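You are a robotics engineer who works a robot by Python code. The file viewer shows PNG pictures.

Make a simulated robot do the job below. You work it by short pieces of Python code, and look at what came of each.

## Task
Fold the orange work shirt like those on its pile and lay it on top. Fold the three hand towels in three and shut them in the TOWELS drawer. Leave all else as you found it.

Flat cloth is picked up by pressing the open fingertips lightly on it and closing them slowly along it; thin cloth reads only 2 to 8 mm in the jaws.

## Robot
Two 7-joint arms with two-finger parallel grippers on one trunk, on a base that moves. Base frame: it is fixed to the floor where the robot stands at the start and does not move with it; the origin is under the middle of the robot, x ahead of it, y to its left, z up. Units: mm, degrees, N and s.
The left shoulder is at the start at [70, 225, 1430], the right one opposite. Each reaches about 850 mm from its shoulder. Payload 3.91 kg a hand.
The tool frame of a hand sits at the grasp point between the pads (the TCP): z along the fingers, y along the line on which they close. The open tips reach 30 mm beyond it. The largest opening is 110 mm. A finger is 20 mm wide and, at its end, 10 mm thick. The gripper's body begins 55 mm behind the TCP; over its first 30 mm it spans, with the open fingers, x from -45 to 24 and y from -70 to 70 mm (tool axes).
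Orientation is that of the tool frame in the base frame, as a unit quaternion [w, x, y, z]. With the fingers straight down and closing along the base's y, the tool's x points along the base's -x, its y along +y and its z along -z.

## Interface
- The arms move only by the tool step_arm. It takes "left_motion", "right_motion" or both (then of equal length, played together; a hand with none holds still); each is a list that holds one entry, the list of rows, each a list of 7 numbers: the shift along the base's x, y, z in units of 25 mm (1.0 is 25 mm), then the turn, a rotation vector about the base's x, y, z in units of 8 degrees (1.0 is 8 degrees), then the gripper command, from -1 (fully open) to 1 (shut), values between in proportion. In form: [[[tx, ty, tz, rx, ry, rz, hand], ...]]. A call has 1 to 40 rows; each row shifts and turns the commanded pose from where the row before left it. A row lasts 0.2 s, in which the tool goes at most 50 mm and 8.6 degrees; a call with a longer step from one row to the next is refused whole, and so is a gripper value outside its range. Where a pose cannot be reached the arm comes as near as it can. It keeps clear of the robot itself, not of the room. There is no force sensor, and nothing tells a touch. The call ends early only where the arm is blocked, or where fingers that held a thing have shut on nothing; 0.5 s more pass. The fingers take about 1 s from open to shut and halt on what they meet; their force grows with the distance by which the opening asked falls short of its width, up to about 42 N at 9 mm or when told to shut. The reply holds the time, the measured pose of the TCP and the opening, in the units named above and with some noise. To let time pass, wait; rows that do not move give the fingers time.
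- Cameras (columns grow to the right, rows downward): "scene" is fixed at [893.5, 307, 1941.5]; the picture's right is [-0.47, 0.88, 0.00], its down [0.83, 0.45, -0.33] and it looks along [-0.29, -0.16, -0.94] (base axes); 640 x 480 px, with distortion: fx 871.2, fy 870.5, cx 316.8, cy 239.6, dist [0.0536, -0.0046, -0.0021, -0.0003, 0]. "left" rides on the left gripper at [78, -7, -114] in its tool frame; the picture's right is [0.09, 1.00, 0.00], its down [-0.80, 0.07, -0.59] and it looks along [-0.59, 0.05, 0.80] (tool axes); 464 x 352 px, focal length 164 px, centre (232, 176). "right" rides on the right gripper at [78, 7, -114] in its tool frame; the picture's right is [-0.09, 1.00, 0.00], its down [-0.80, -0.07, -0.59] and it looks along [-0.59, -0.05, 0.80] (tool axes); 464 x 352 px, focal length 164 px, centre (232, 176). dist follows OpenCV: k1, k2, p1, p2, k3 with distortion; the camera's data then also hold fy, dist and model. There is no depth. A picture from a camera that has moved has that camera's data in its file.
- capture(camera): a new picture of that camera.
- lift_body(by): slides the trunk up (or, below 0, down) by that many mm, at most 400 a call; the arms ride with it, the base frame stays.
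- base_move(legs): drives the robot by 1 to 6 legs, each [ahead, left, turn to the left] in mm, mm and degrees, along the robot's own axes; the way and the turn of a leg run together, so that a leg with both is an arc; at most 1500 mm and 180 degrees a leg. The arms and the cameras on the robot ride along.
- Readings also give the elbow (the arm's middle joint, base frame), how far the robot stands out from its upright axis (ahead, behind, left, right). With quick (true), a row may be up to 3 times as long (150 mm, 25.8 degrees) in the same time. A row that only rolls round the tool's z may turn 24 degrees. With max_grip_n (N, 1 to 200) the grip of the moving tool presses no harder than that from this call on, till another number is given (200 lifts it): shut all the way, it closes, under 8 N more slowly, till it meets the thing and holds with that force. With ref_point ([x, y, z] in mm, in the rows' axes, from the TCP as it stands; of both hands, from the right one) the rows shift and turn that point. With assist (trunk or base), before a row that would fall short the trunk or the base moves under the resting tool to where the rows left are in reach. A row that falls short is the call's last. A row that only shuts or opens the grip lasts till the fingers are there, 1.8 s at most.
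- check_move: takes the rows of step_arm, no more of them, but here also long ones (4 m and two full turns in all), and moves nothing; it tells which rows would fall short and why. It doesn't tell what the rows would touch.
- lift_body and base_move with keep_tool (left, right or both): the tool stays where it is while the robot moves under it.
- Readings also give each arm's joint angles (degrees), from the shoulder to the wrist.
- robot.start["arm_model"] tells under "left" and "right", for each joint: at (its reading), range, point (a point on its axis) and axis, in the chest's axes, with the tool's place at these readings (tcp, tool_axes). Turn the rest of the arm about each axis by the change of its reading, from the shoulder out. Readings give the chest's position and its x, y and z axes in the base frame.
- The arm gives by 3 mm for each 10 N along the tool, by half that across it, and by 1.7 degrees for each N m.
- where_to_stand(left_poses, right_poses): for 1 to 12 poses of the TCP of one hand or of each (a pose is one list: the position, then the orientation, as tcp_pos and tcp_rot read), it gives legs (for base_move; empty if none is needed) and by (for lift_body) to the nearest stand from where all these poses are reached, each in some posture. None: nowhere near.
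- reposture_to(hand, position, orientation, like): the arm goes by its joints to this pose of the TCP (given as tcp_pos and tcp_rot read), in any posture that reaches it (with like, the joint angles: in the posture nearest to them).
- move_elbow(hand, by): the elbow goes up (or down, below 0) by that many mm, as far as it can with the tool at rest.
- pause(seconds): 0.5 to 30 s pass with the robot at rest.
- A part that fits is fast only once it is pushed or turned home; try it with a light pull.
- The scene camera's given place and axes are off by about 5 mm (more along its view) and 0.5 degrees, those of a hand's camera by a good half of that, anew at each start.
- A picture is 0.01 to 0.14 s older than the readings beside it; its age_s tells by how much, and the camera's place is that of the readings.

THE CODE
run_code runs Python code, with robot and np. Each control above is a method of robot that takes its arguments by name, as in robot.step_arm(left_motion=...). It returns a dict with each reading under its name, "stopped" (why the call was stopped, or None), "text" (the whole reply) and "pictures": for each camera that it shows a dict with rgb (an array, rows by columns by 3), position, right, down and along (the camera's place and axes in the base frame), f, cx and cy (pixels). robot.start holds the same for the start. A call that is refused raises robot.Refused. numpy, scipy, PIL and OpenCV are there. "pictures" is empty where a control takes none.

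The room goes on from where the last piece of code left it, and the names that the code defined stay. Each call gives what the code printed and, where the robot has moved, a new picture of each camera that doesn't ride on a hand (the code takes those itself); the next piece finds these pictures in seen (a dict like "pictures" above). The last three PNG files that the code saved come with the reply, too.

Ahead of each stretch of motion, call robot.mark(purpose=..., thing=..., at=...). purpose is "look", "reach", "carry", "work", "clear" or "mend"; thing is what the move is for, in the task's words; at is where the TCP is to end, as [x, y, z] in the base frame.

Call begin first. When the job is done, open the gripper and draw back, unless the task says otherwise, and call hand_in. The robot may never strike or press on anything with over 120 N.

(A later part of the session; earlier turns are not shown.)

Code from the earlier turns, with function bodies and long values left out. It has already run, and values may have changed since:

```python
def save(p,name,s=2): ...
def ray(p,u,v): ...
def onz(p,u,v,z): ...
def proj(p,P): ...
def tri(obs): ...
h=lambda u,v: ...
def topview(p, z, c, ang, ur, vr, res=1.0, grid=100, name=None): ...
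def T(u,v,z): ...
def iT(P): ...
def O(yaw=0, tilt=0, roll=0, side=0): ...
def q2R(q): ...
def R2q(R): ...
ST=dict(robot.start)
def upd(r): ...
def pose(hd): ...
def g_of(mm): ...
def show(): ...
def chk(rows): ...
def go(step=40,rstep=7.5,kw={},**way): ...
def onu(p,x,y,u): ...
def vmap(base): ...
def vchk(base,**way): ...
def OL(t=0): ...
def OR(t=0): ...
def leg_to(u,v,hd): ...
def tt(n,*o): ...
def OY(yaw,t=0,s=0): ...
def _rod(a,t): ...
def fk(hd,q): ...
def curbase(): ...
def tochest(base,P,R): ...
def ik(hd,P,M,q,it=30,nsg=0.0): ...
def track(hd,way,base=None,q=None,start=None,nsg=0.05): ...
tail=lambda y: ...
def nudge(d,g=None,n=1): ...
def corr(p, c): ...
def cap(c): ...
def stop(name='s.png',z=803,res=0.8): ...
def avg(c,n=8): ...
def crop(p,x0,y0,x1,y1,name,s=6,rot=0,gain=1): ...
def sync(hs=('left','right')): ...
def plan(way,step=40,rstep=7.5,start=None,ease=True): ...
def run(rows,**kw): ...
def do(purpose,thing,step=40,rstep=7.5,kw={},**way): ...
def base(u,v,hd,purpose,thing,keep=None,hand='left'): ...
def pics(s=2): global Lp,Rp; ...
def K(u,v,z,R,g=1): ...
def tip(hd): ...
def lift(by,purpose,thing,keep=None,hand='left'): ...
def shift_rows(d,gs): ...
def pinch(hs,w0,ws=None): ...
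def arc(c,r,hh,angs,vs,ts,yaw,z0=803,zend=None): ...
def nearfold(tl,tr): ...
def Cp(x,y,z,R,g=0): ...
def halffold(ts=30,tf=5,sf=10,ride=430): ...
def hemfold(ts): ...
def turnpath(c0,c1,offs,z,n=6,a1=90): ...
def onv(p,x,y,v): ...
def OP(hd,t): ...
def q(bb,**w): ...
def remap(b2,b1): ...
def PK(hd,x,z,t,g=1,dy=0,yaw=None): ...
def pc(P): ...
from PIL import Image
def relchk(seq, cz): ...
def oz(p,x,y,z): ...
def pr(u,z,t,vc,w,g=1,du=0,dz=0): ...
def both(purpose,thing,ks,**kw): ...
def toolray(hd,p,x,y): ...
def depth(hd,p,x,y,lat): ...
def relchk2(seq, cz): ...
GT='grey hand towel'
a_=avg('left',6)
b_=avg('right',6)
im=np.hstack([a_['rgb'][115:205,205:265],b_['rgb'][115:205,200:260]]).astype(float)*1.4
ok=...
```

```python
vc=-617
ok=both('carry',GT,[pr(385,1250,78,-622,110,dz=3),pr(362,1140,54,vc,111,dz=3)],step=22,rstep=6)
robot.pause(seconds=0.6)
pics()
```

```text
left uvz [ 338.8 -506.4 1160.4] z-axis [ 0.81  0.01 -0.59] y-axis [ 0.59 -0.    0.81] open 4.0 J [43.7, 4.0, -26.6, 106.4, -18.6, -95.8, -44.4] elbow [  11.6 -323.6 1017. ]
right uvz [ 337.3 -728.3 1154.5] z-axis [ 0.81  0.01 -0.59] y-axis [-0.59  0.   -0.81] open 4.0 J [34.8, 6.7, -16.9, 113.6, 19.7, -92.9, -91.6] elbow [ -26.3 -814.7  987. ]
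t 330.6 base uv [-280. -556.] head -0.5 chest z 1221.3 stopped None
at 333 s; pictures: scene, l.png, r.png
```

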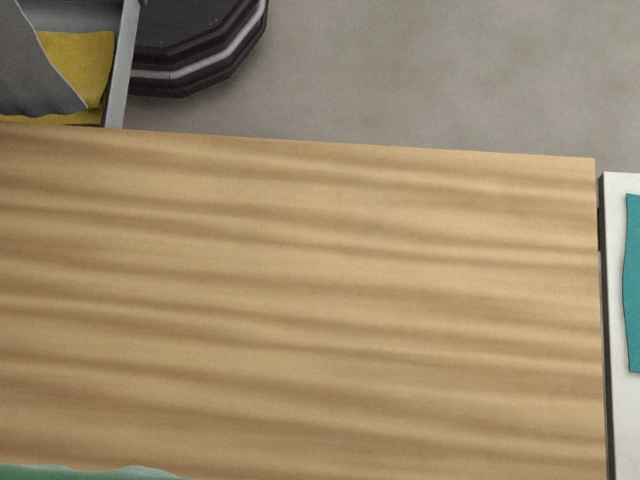

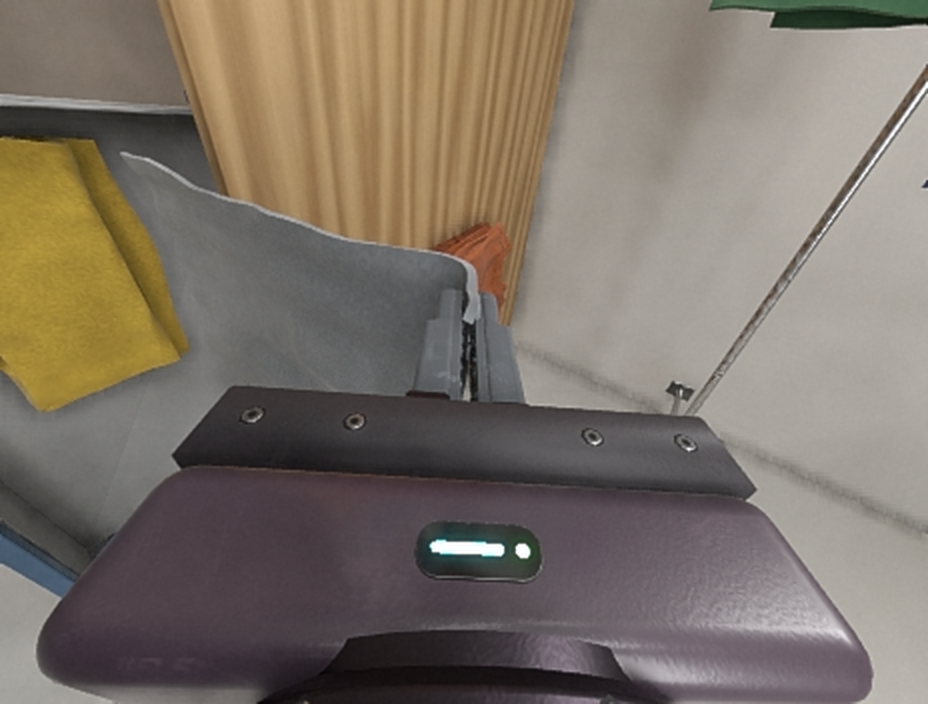

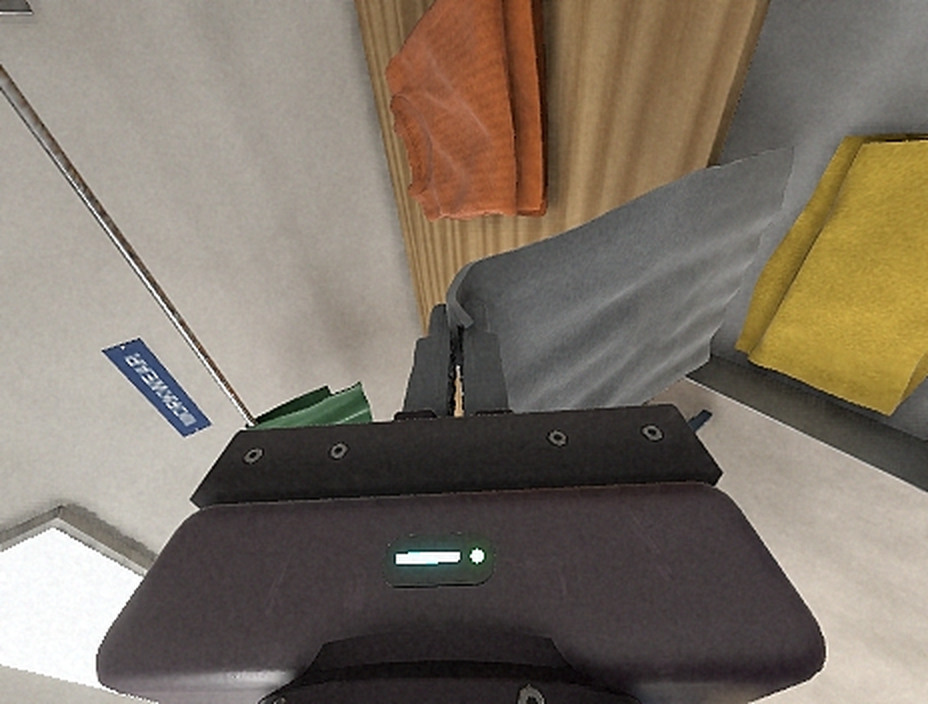

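```python
Sy=cap('scene'); pics()
crop(Sy,0,60,120,140,'c.png',8,0,1.4)
tt('G lower-left',(Lp,121,153),(Rp,712,354),(Sy,176,216))
tt('G lower-left',(Lp,121,153),(Rp,712,354))
for z in [720,730,740]: print(z,oz(Lp,*h(121,153),z),oz(Rp,*h(792,148),z))
print(tip('left'),tip('right'))
```

```text
G lower-left [ 348.9 -492.1  729.5] [2.1, 6.4, 7.0]
G lower-left [ 353.7 -492.2  720.6] [0.9, 0.9]
720 [ 352.9 -492.2  720. ] [ 364.6 -747.5  720. ]
730 [ 350.7 -491.   730. ] [ 362.1 -748.7  730. ]
740 [ 348.5 -489.8  740. ] [ 359.6 -750.   740. ]
[ 363.1 -506.2 1142.8] [ 361.6 -728.1 1136.9]
at 333 s; pictures: l.png, r.png, c.png
```

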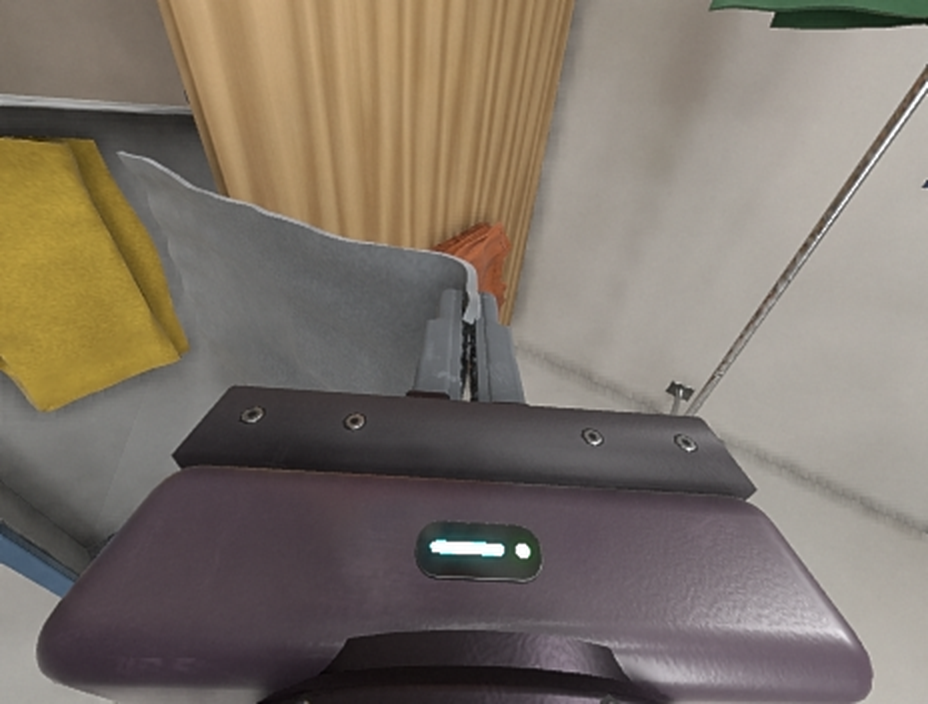

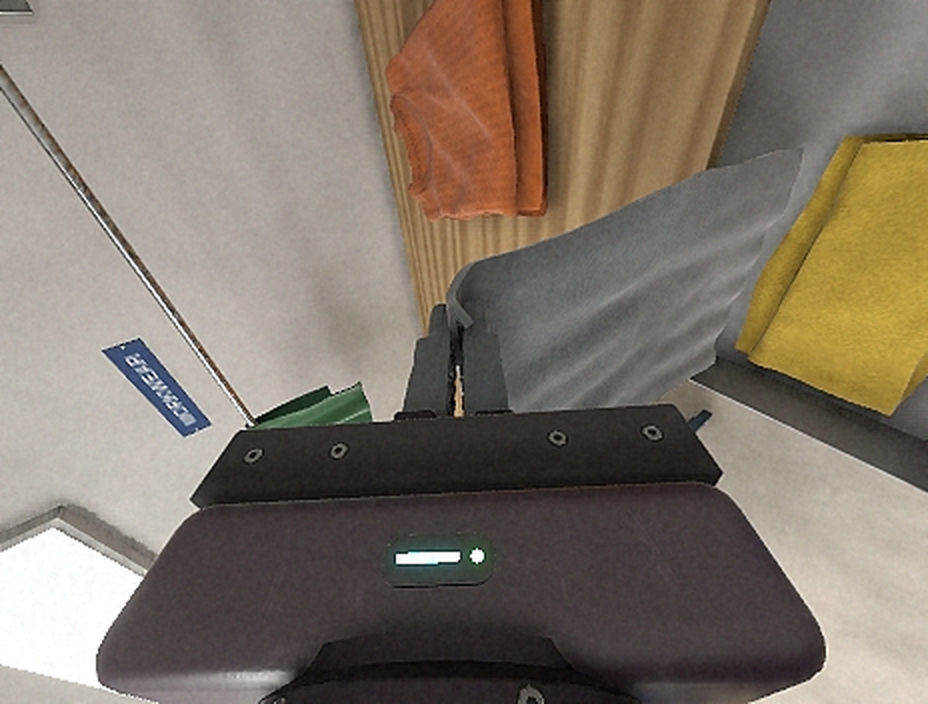

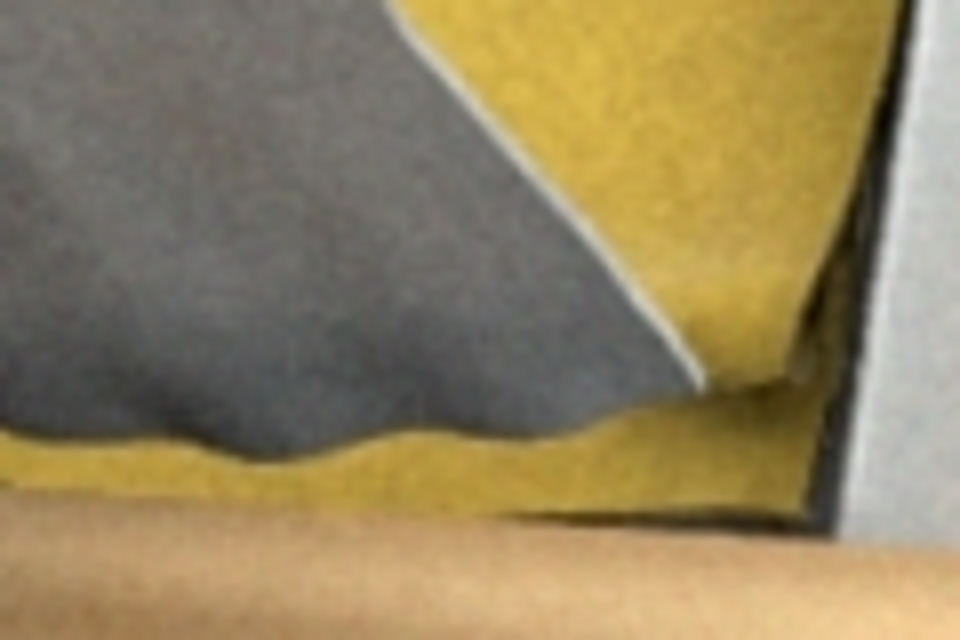

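```python
ok=both('work',GT,[pr(341,1113,54,vc,111,dz=3),pr(308,1097,54,vc,111,dz=3),pr(262,1044,52,vc,111,dz=3),pr(228,1003,50,vc,111,dz=3)],step=14,rstep=6)
pics()
```

```text
left uvz [ 205.3 -506.1 1025.4] z-axis [ 0.77  0.   -0.64] y-axis [0.64 0.   0.77] open 4.0 J [25.1, 24.8, -43.6, 128.9, -16.9, -94.6, -23.8] elbow [ -76.5 -222.2  976. ]
right uvz [ 204.4 -728.6 1019. ] z-axis [ 0.77  0.   -0.64] y-axis [-0.64  0.   -0.77] open 4.0 J [3.2, 26.1, -27.1, 136.5, 29.5, -83.2, -82.9] elbow [-179.3 -907.8  950. ]
t 336.0 base uv [-280. -556.] head -0.5 chest z 1221.7 stopped None
at 337 s; pictures: scene, l.png, r.png
```

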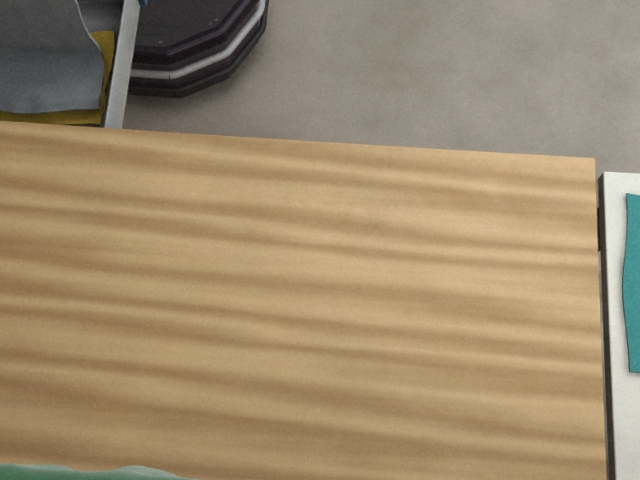

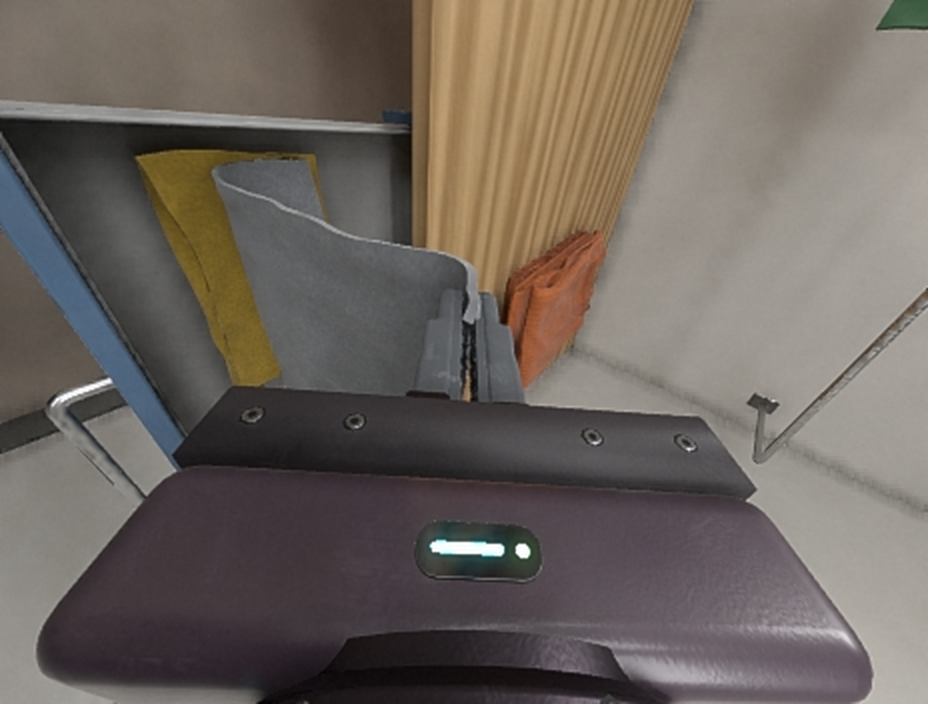

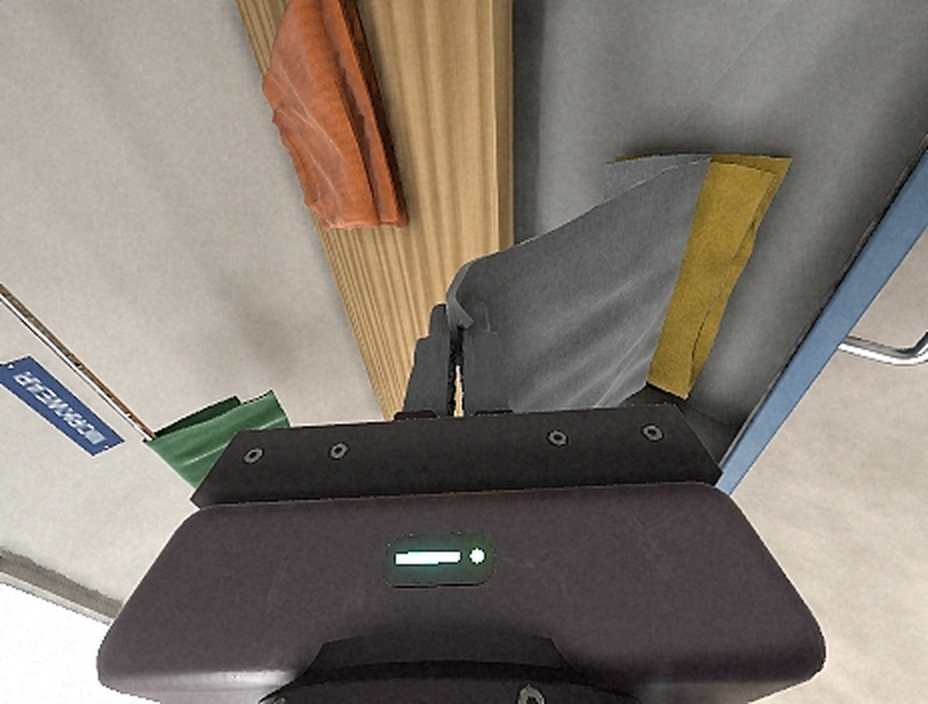

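```python
Sy=avg('scene',3)
print('hem L',oz(Lp,*h(309,161),696),' hem R',oz(Rp,*h(607,162),694),' scene',oz(Sy,98,108,696),oz(Sy,40,111,696),oz(Sy,0,111,696))
print('bend L',oz(Lp,*h(212,172),702),' bend R',oz(Rp,*h(711,158),702),oz(Rp,*h(645,385),702))
crop(Sy,0,0,160,140,'c.png',6,0,1.5)
print(relchk.__name__, q(None,left=[pr(*k,vc,111,dz=3)[0] for k in [(205,975,50),(222,937,47),(272,887,42)]],right=[pr(*k,vc,111,dz=3)[1] for k in [(205,975,50),(222,937,47),(272,887,42)]]))
```

```text
hem L [ 326.3 -488.7  696. ]  hem R [ 336.6 -749.1  694. ]  scene [ 324.9 -484.1  696. ] [ 336.8 -574.1  696. ] [ 341.5 -636.3  696. ]
bend L [ 228.4 -494.7  702. ]  bend R [ 233.  -756.3  702. ] [ 227.3 -487.3  702. ]
relchk OK
at 338 s; pictures: scene, c.png
```

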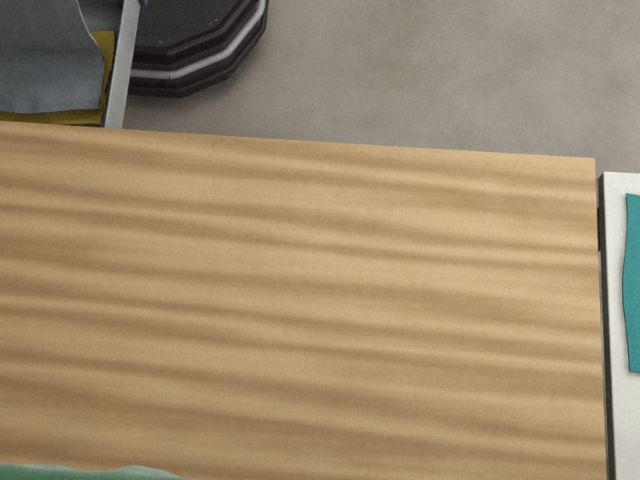

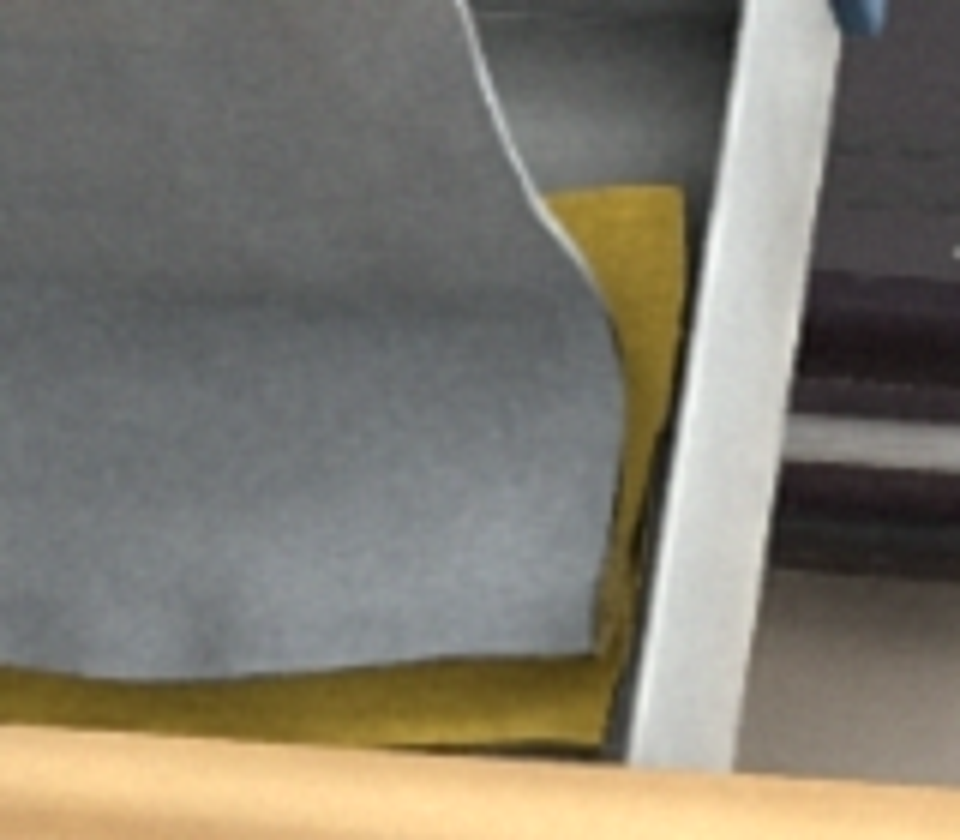

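```python
ok=both('work',GT,[pr(198,970,47,vc,111,dz=3),pr(216,935,44,vc,111,dz=3),pr(266,886,40,vc,111,dz=3)],step=13,rstep=6)
pics()
```

```text
left uvz [ 247.4 -506.7  912. ] z-axis [ 0.64  0.01 -0.77] y-axis [0.77 0.   0.64] open 4.0 J [21.8, 22.0, -43.0, 111.1, -17.4, -83.0, -25.1] elbow [ -88.9 -235.3  964. ]
right uvz [ 245.7 -728.3  905.5] z-axis [ 0.64  0.   -0.76] y-axis [-0.76 -0.   -0.64] open 4.0 J [-1.1, 8.8, -18.0, 117.8, 19.8, -74.9, -90.4] elbow [-199.6 -824.   924. ]
t 340.7 base uv [-280. -556.] head -0.5 chest z 1221.7 stopped None
at 341 s; pictures: scene, l.png, r.png
```

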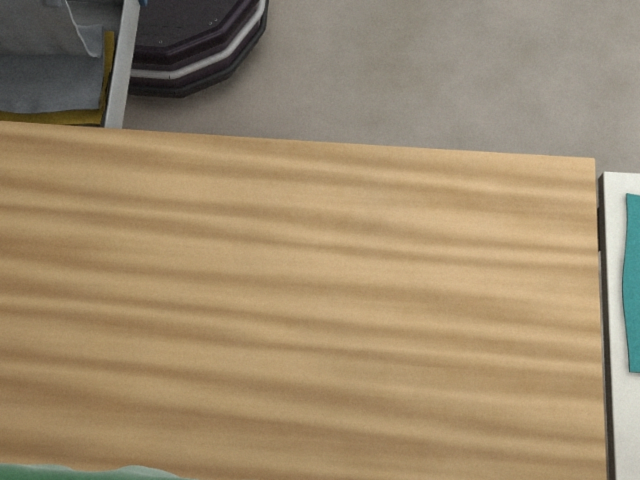

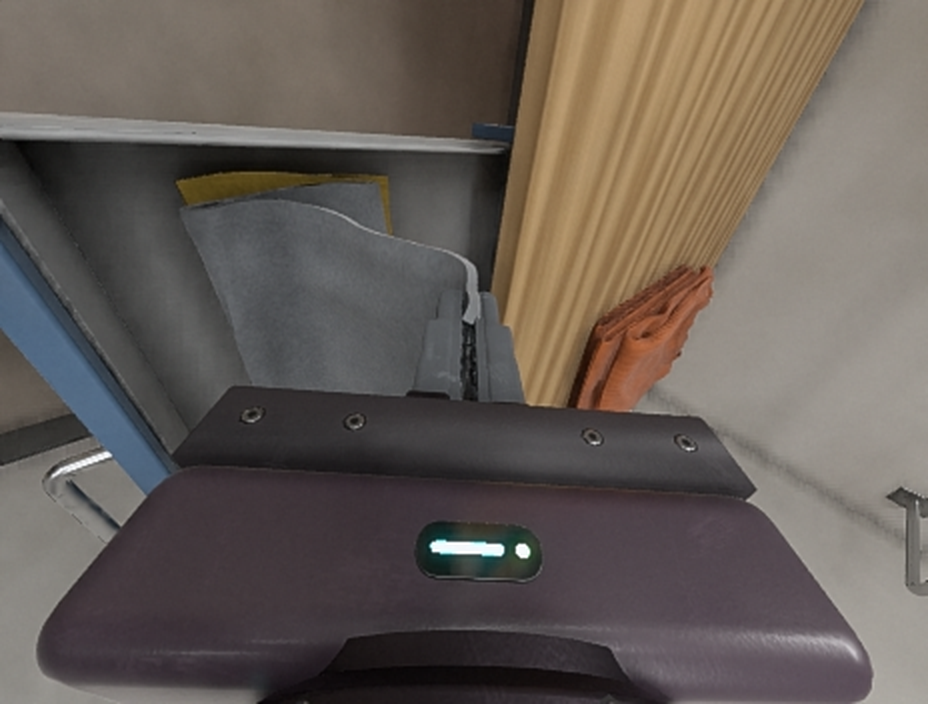

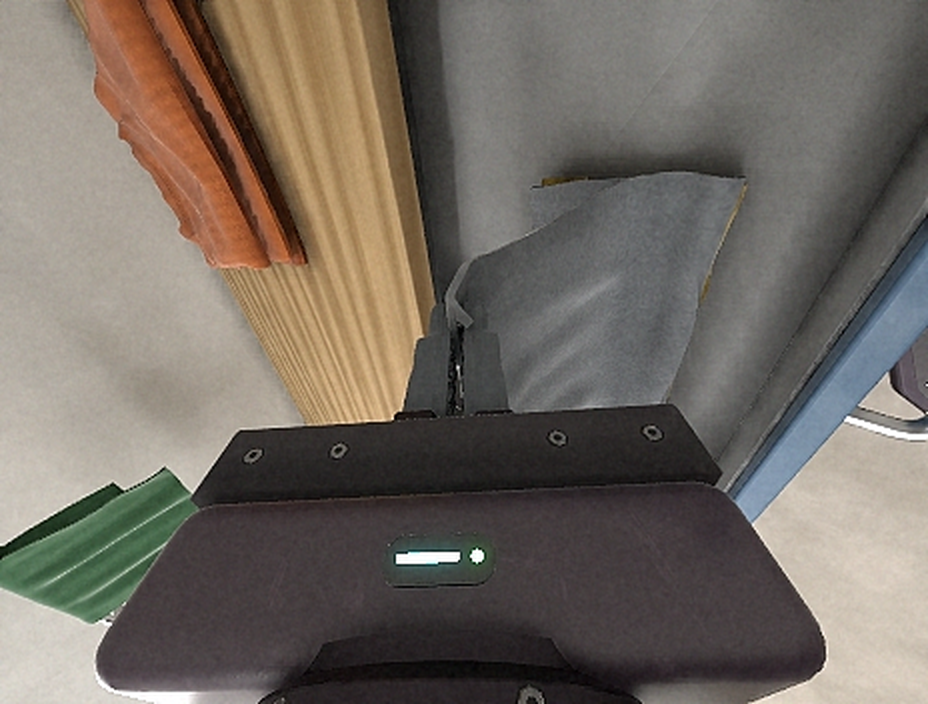

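```python
print('hem L',oz(Lp,*h(379,182),696),' hem R',oz(Rp,*h(532,188),694))
print('fold L',oz(Lp,*h(180,210),698),oz(Lp,*h(250,382),698),' fold R',oz(Rp,*h(746,179),698),oz(Rp,*h(697,305),698),oz(Rp,*h(666,402),698))
Sy=avg('scene',3); print('scene fold',oz(Sy,102,26,698),' corner2',oz(Sy,97,57,705),oz(Sy,0,54,705))
crop(Sy,0,0,160,140,'c.png',6,0,1.6)
```

```text
hem L [ 324.5 -486.3  696. ]  hem R [ 336.9 -746.8  694. ]
fold L [ 176.7 -499.1  698. ] [ 178.5 -652.3  698. ]  fold R [ 182.4 -759.5  698. ] [ 183.2 -670.2  698. ] [ 178.9 -564.7  698. ]
scene fold [ 178.  -498.3  698. ]  corner2 [ 239.4 -495.9  705. ] [ 245.7 -650.3  705. ]
at 341 s; pictures: c.png
```

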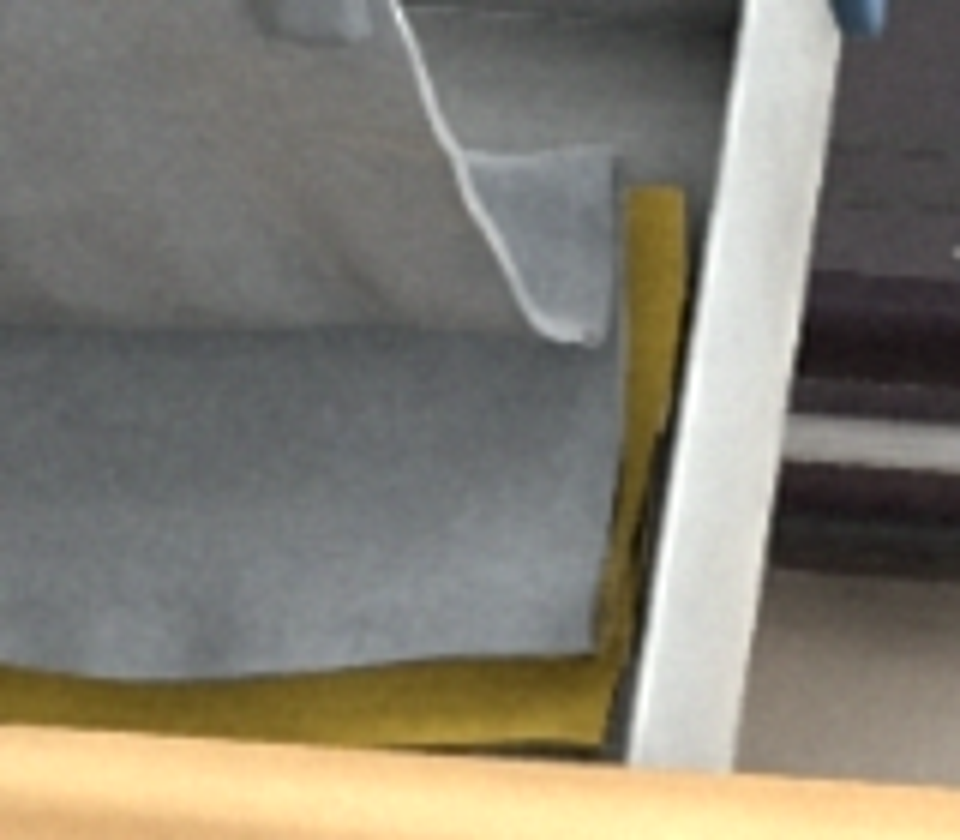

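```python
vc=-619
ok=both('work',GT,[pr(333,827,34,vc,111,dz=3),pr(311,800,30,vc,111,dz=3),pr(271,767,25,vc,111,dz=3)],step=13,rstep=6)
pics()
```

```text
left uvz [ 258.8 -508.5  796.8] z-axis [ 0.42  0.01 -0.91] y-axis [0.91 0.   0.42] open 4.0 J [18.3, 11.5, -35.4, 90.4, -23.6, -77.5, -29.8] elbow [ -99.9 -286.3  946. ]
right uvz [ 257.6 -729.7  790.8] z-axis [ 0.42  0.   -0.91] y-axis [-0.91  0.   -0.42] open 4.0 J [2.7, 0.5, -11.9, 97.3, 14.7, -74.6, -93.1] elbow [-178.8 -782.9  923. ]
t 345.0 base uv [-280. -556.] head -0.5 chest z 1221.8 stopped None
at 345 s; pictures: scene, l.png, r.png
```

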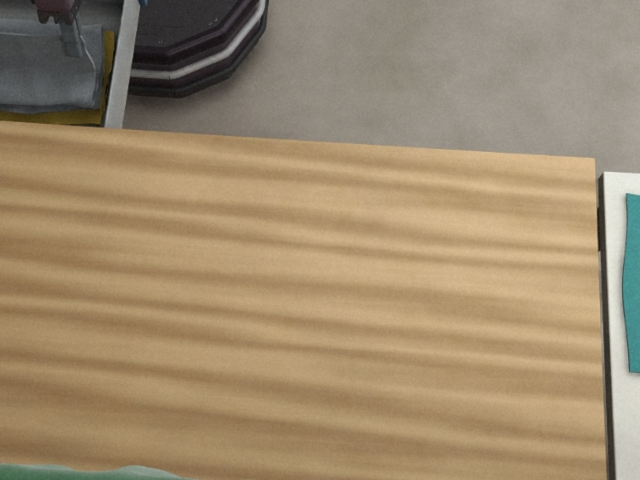

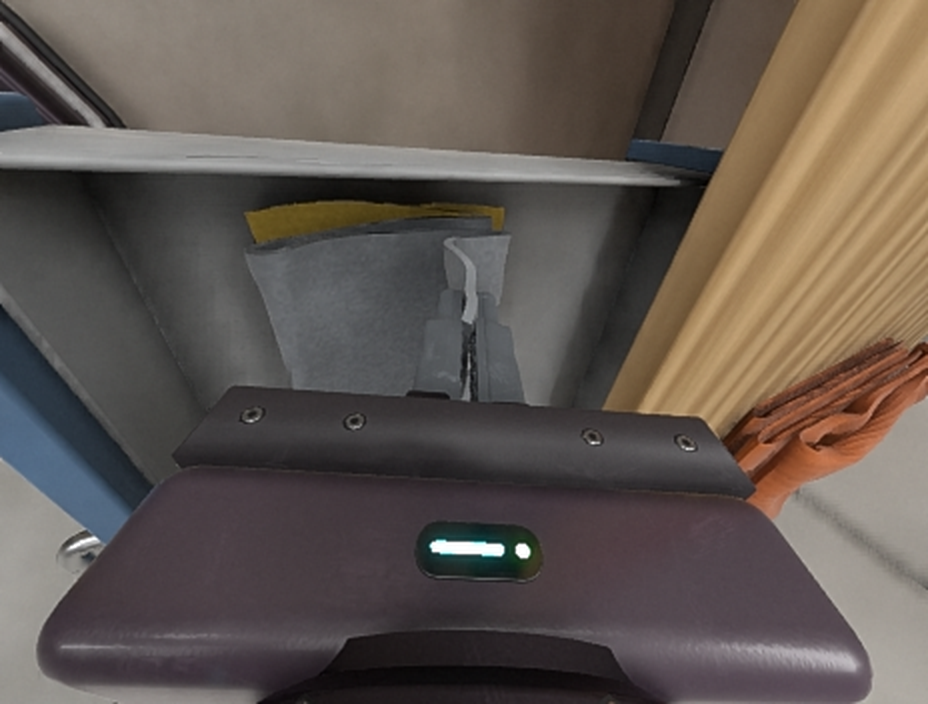

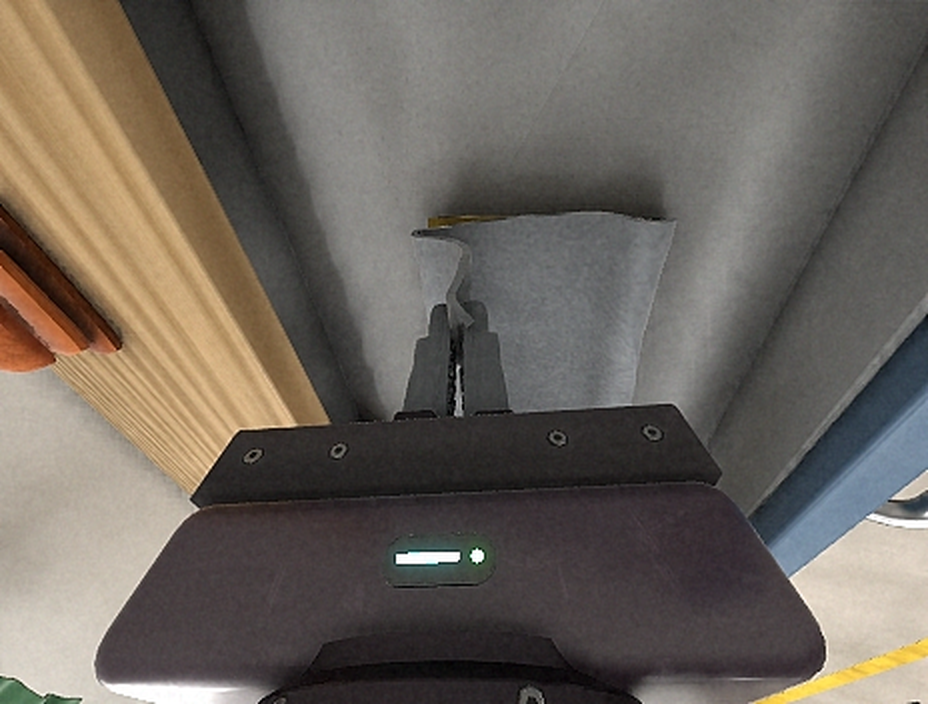

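```python
print('fold2 L',oz(Lp,*h(510,235),705),oz(Lp,*h(503,300),705),' R',oz(Rp,*h(412,234),705),oz(Rp,*h(423,310),705))
Sy=avg('scene',3); print(oz(Sy,93,108,705),oz(Sy,50,106,705),oz(Sy,0,104,705))
crop(Sy,0,0,160,140,'c.png',6,0,1.6)
```

```text
fold2 L [ 333.8 -496.   705. ] [ 337.6 -546.   705. ]  R [ 331.8 -749.1  705. ] [ 334.5 -691.5  705. ]
[ 329.9 -489.   705. ] [ 331.4 -556.5  705. ] [ 333.7 -634.6  705. ]
at 345 s; pictures: c.png
```

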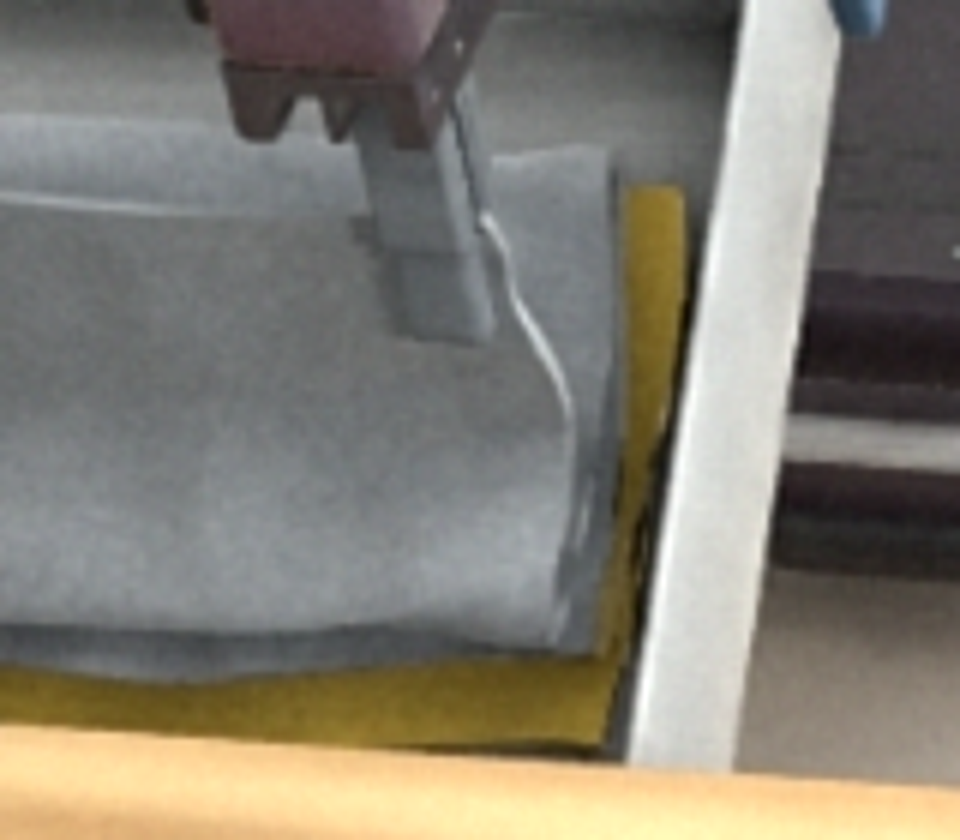

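```python
ok=both('work',GT,[pr(223,724,19,vc,111,dz=1.5,du=-2.5)],step=12,rstep=6)
if ok:
    ok=both('clear',GT,[pr(222,725,19,vc,111,g_of(30),dz=1.5,du=-2.5),pr(207,753,23,vc,111,g_of(40),du=-1),pr(215,840,35,vc,111,g_of(55))],step=18,rstep=6)
pics()
```

```text
left uvz [ 211.4 -508.5  754.3] z-axis [ 0.33  0.   -0.95] y-axis [0.95 0.   0.33] open 4.0 J [12.3, 11.5, -35.1, 91.0, -24.7, -77.7, -29.0] elbow [-129.5 -286.1  936. ]
right uvz [ 215.2 -729.9  750.8] z-axis [ 0.33  0.   -0.94] y-axis [-0.94 -0.   -0.33] open 4.0 J [-2.4, 0.7, -11.8, 97.3, 13.9, -75.3, -92.5] elbow [-205.2 -783.1  921. ]
t 347.4 base uv [-280. -556.] head -0.5 chest z 1221.9 stopped None
left uvz [ 198.8 -508.4  864.5] z-axis [ 0.57  0.   -0.82] y-axis [ 0.82 -0.    0.57] open 55.4 J [16.4, 24.8, -46.3, 113.2, -18.1, -82.8, -20.8] elbow [-115.9 -222.   958. ]
right uvz [ 197.5 -730.5  864.6] z-axis [ 0.58  0.01 -0.82] y-axis [-0.82  0.   -0.58] open 55.4 J [-9.9, 9.4, -18.1, 120.8, 21.8, -73.9, -91.9] elbow [-244.7 -826.7  926. ]
t 349.9 base uv [-280. -556.] head -0.5 chest z 1221.4 stopped None
at 350 s; pictures: scene, l.png, r.png
```

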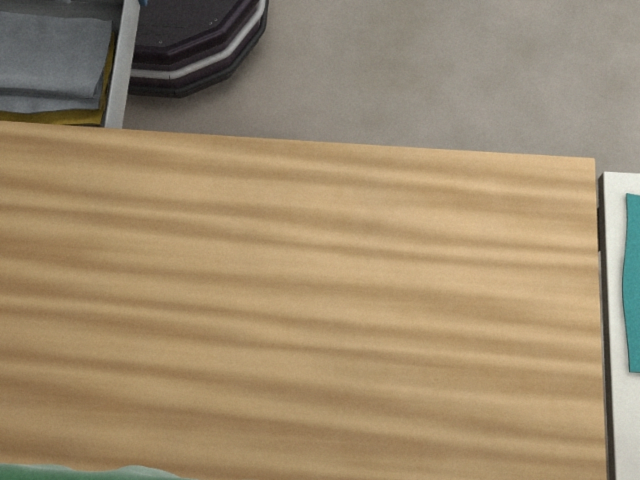

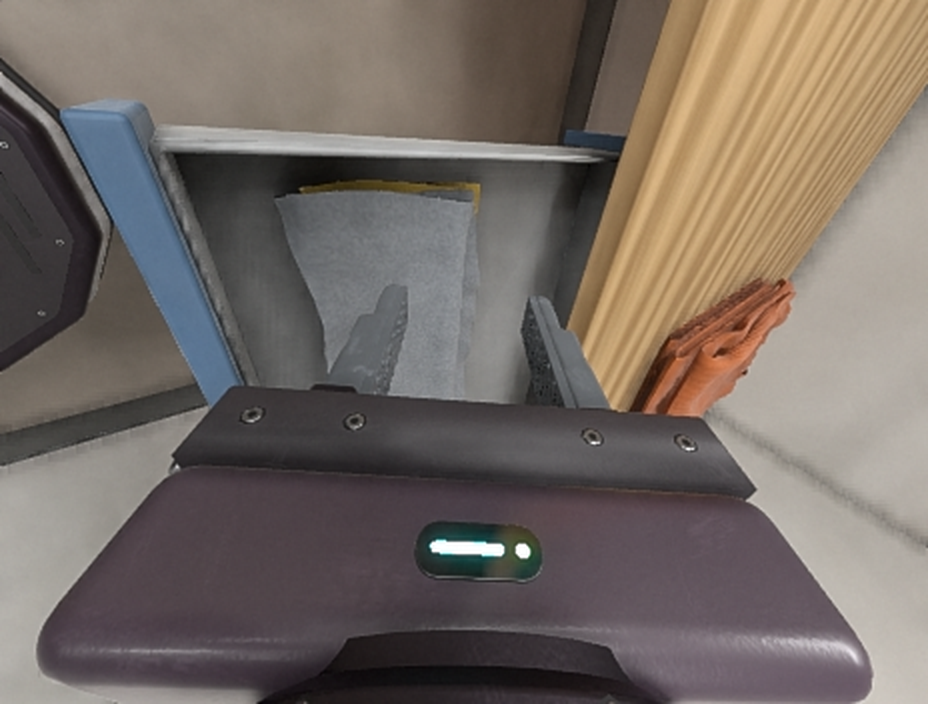

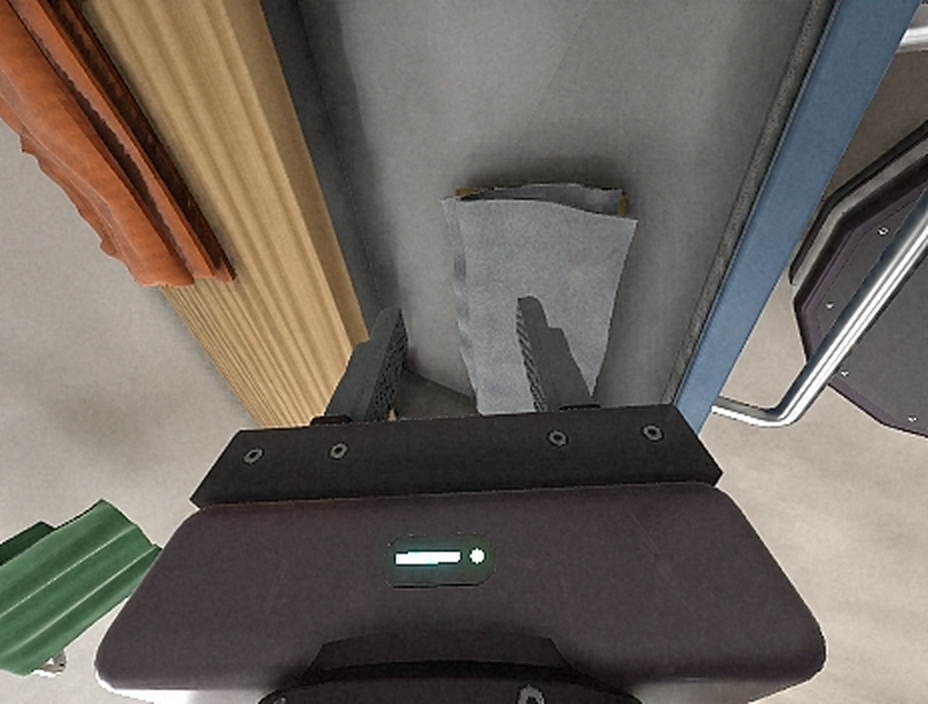

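```python
Ly=avg('left',5); Ry=avg('right',5); Sy=avg('scene',4)
tt('top hem L',(Ly,274,198),(Sy,222,38))
tt('fold2 L',(Ly,471,203),(Sy,184,196))
print('top hem L',oz(Ly,*h(274,198),700),oz(Ly,*h(322,330),703),' R',oz(Ry,*h(638,220),700),oz(Ry,*h(608,340),703))
print('fold2 L',oz(Ly,*h(471,203),703),oz(Ly,*h(460,330),703),' R',oz(Ry,*h(456,200),703),oz(Ry,*h(470,330),703))
im=np.hstack([Ly['rgb'][80:210,130:250],Ry['rgb'][80:210,210:330]]).astype(float)*1.3
Image.fromarray(np.clip(im,0,255).astype(np.uint8)).resize((1440,780),Image.BICUBIC).save('c.png')
crop(Sy,0,0,160,140,'s.png',6,0,1.6)
```

```text
top hem L [ 161.9 -486.9  695.5] [0.1, 0.1]
fold2 L [ 313.2 -493.7  706.9] [0.7, 0.7]
top hem L [ 161.3 -486.   700. ] [ 173.5 -587.8  703. ]  R [ 167.1 -742.2  700. ] [ 169.8 -645.5  703. ]
fold2 L [ 316.2 -495.4  703. ] [ 317.2 -629.3  703. ]  R [ 315.4 -748.8  703. ] [ 314.2 -612.9  703. ]
at 350 s; pictures: c.png, s.png
```

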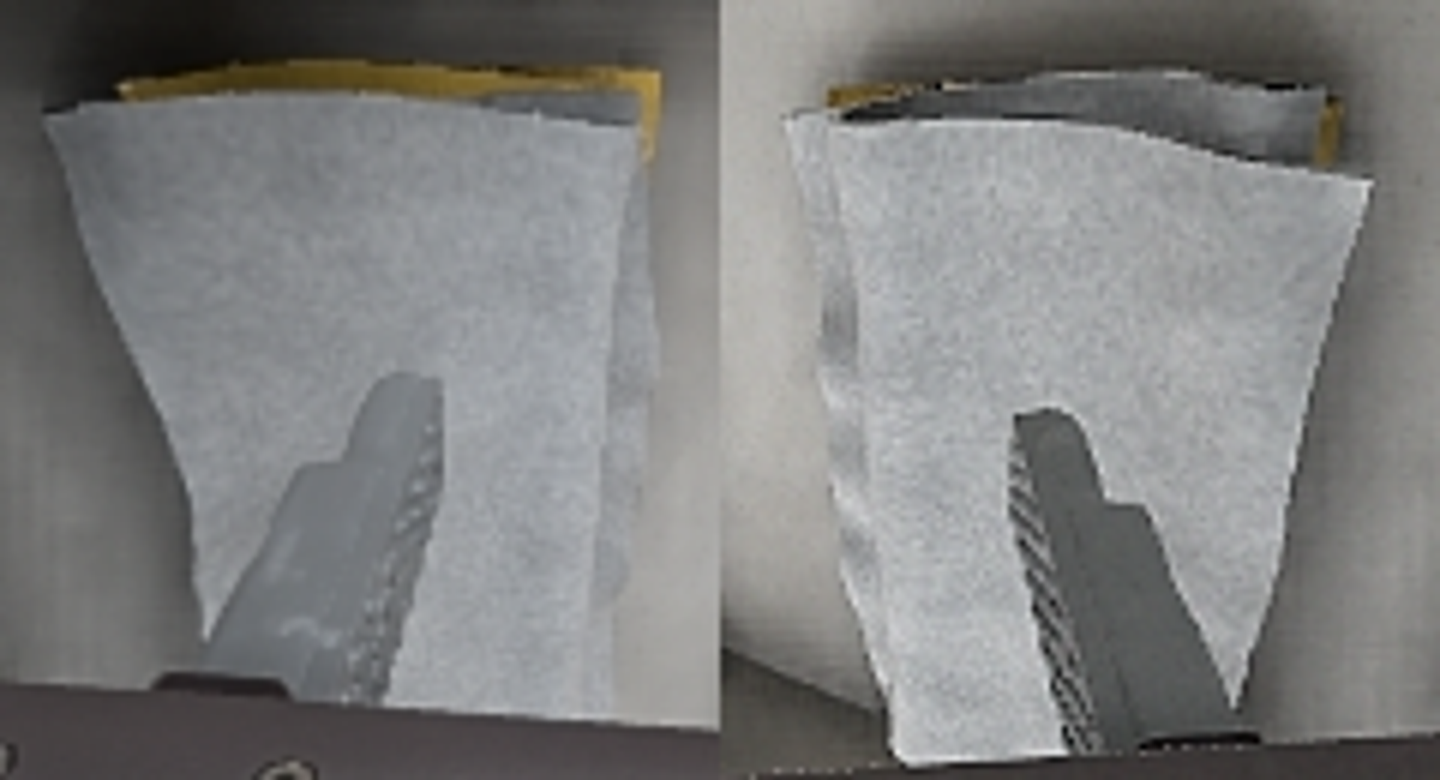

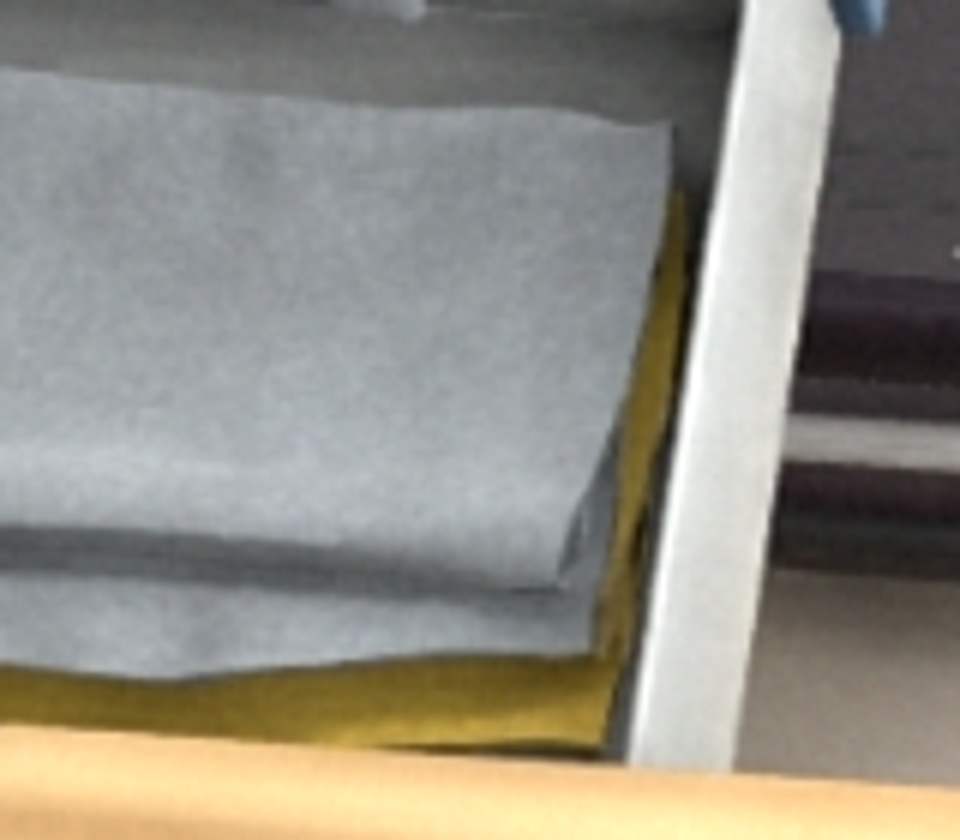

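```python
GR='green hand towel'
bu,bv,_,cz0=curbase()
ok=do('reach',GR,step=45,left=[K(290,-490,970,OY(-90,70),g_of(64)),K(bu+690,bv+103,1090,OY(-90,130),g_of(70))],
      right=[K(290,-705,970,OY(90,70),g_of(64)),K(bu+690,bv-103,1090,OY(90,130),g_of(70))])
pics(); Lp0,Rp0=Lp,Rp
if ok:
    base(150,-171,0,'reach',GR)
    pics()
im=np.hstack([Lp0['rgb'],Rp0['rgb']]); Image.fromarray(im.astype(np.uint8)).resize((1856,704),Image.BICUBIC).save('c.png')
```

```text
Traceback (most recent call last):
  File "code146", line 3, in <module>
    ok=do('reach',GR,step=45,left=[K(290,-490,970,OY(-90,70),g_of(64)),K(bu+690,bv+103,1090,OY(-90,130),g_of(70))],
  File "code26", line 21, in do
    rows=plan(way,step,rstep);N=len(next(iter(rows.values())))
  File "code26", line 6, in plan
    def plan(way,step=40,rstep=7.5,start=None,ease=True): return _plan(way,step,rstep,start or CMD,ease)
                                                                 ~~~~~^^^^^^^^^^^^^^^^^^^^^^^^^^^^^^^^^^
  File "code4", line 27, in plan
    K={hd:[(start[hd] if start else pose(hd))+(GR[hd],)]+list(way[hd]) for hd in hs}
                                               ~~^^^^
TypeError: string indices must be integers, not 'str'
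at 350 s; pictures: none, as the robot has not moved
```

```python
GR={'left':g_of(55),'right':g_of(55)}
GRT='green hand towel'
bu,bv,_,cz0=curbase()
ok=do('reach',GRT,step=45,left=[K(290,-490,970,OY(-90,70),g_of(64)),K(bu+690,bv+103,1090,OY(-90,130),g_of(70))],
      right=[K(290,-705,970,OY(90,70),g_of(64)),K(bu+690,bv-103,1090,OY(90,130),g_of(70))])
pics(); Lp0,Rp0=Lp,Rp
if ok:
    base(150,-171,0,'reach',GRT)
    pics()
im=np.hstack([Lp0['rgb'],Rp0['rgb']]); Image.fromarray(im.astype(np.uint8)).resize((1856,704),Image.BICUBIC).save('c.png')
```

```text
left uvz [ 387.6 -453.8 1069.8] z-axis [0.76 0.01 0.65] y-axis [-0.65  0.    0.76] open 70.3 J [28.5, 10.5, -47.6, 71.3, 55.1, 23.0, -63.9] elbow [ -54.4 -294.8  966. ]
right uvz [ 386.9 -658.6 1070.6] z-axis [ 0.76 -0.    0.65] y-axis [ 0.65  0.   -0.76] open 70.3 J [21.6, 2.5, -32.3, 74.5, 37.2, 31.5, -77.2] elbow [ -85.5 -787.8  949. ]
t 355.5 base uv [-280. -556.] head -0.5 chest z 1221.2 stopped None
left uvz [ 822.6  -69.2 1069.4] z-axis [0.76 0.01 0.64] y-axis [-0.64 -0.    0.76] open 70.3 J [28.6, 10.5, -47.6, 71.3, 55.0, 22.9, -63.9] elbow [378.8  87.6 966. ]
right uvz [ 822.7 -274.3 1069.8] z-axis [0.77 0.   0.64] y-axis [ 0.64  0.   -0.77] open 70.3 J [21.7, 2.5, -32.3, 74.4, 37.1, 31.3, -77.2] elbow [ 350.  -405.4  949. ]
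t 359.3 base uv [ 153.  -173.3] head 0.1 chest z 1221.2 stopped None
at 359 s; pictures: scene, l.png, r.png, c.png
```

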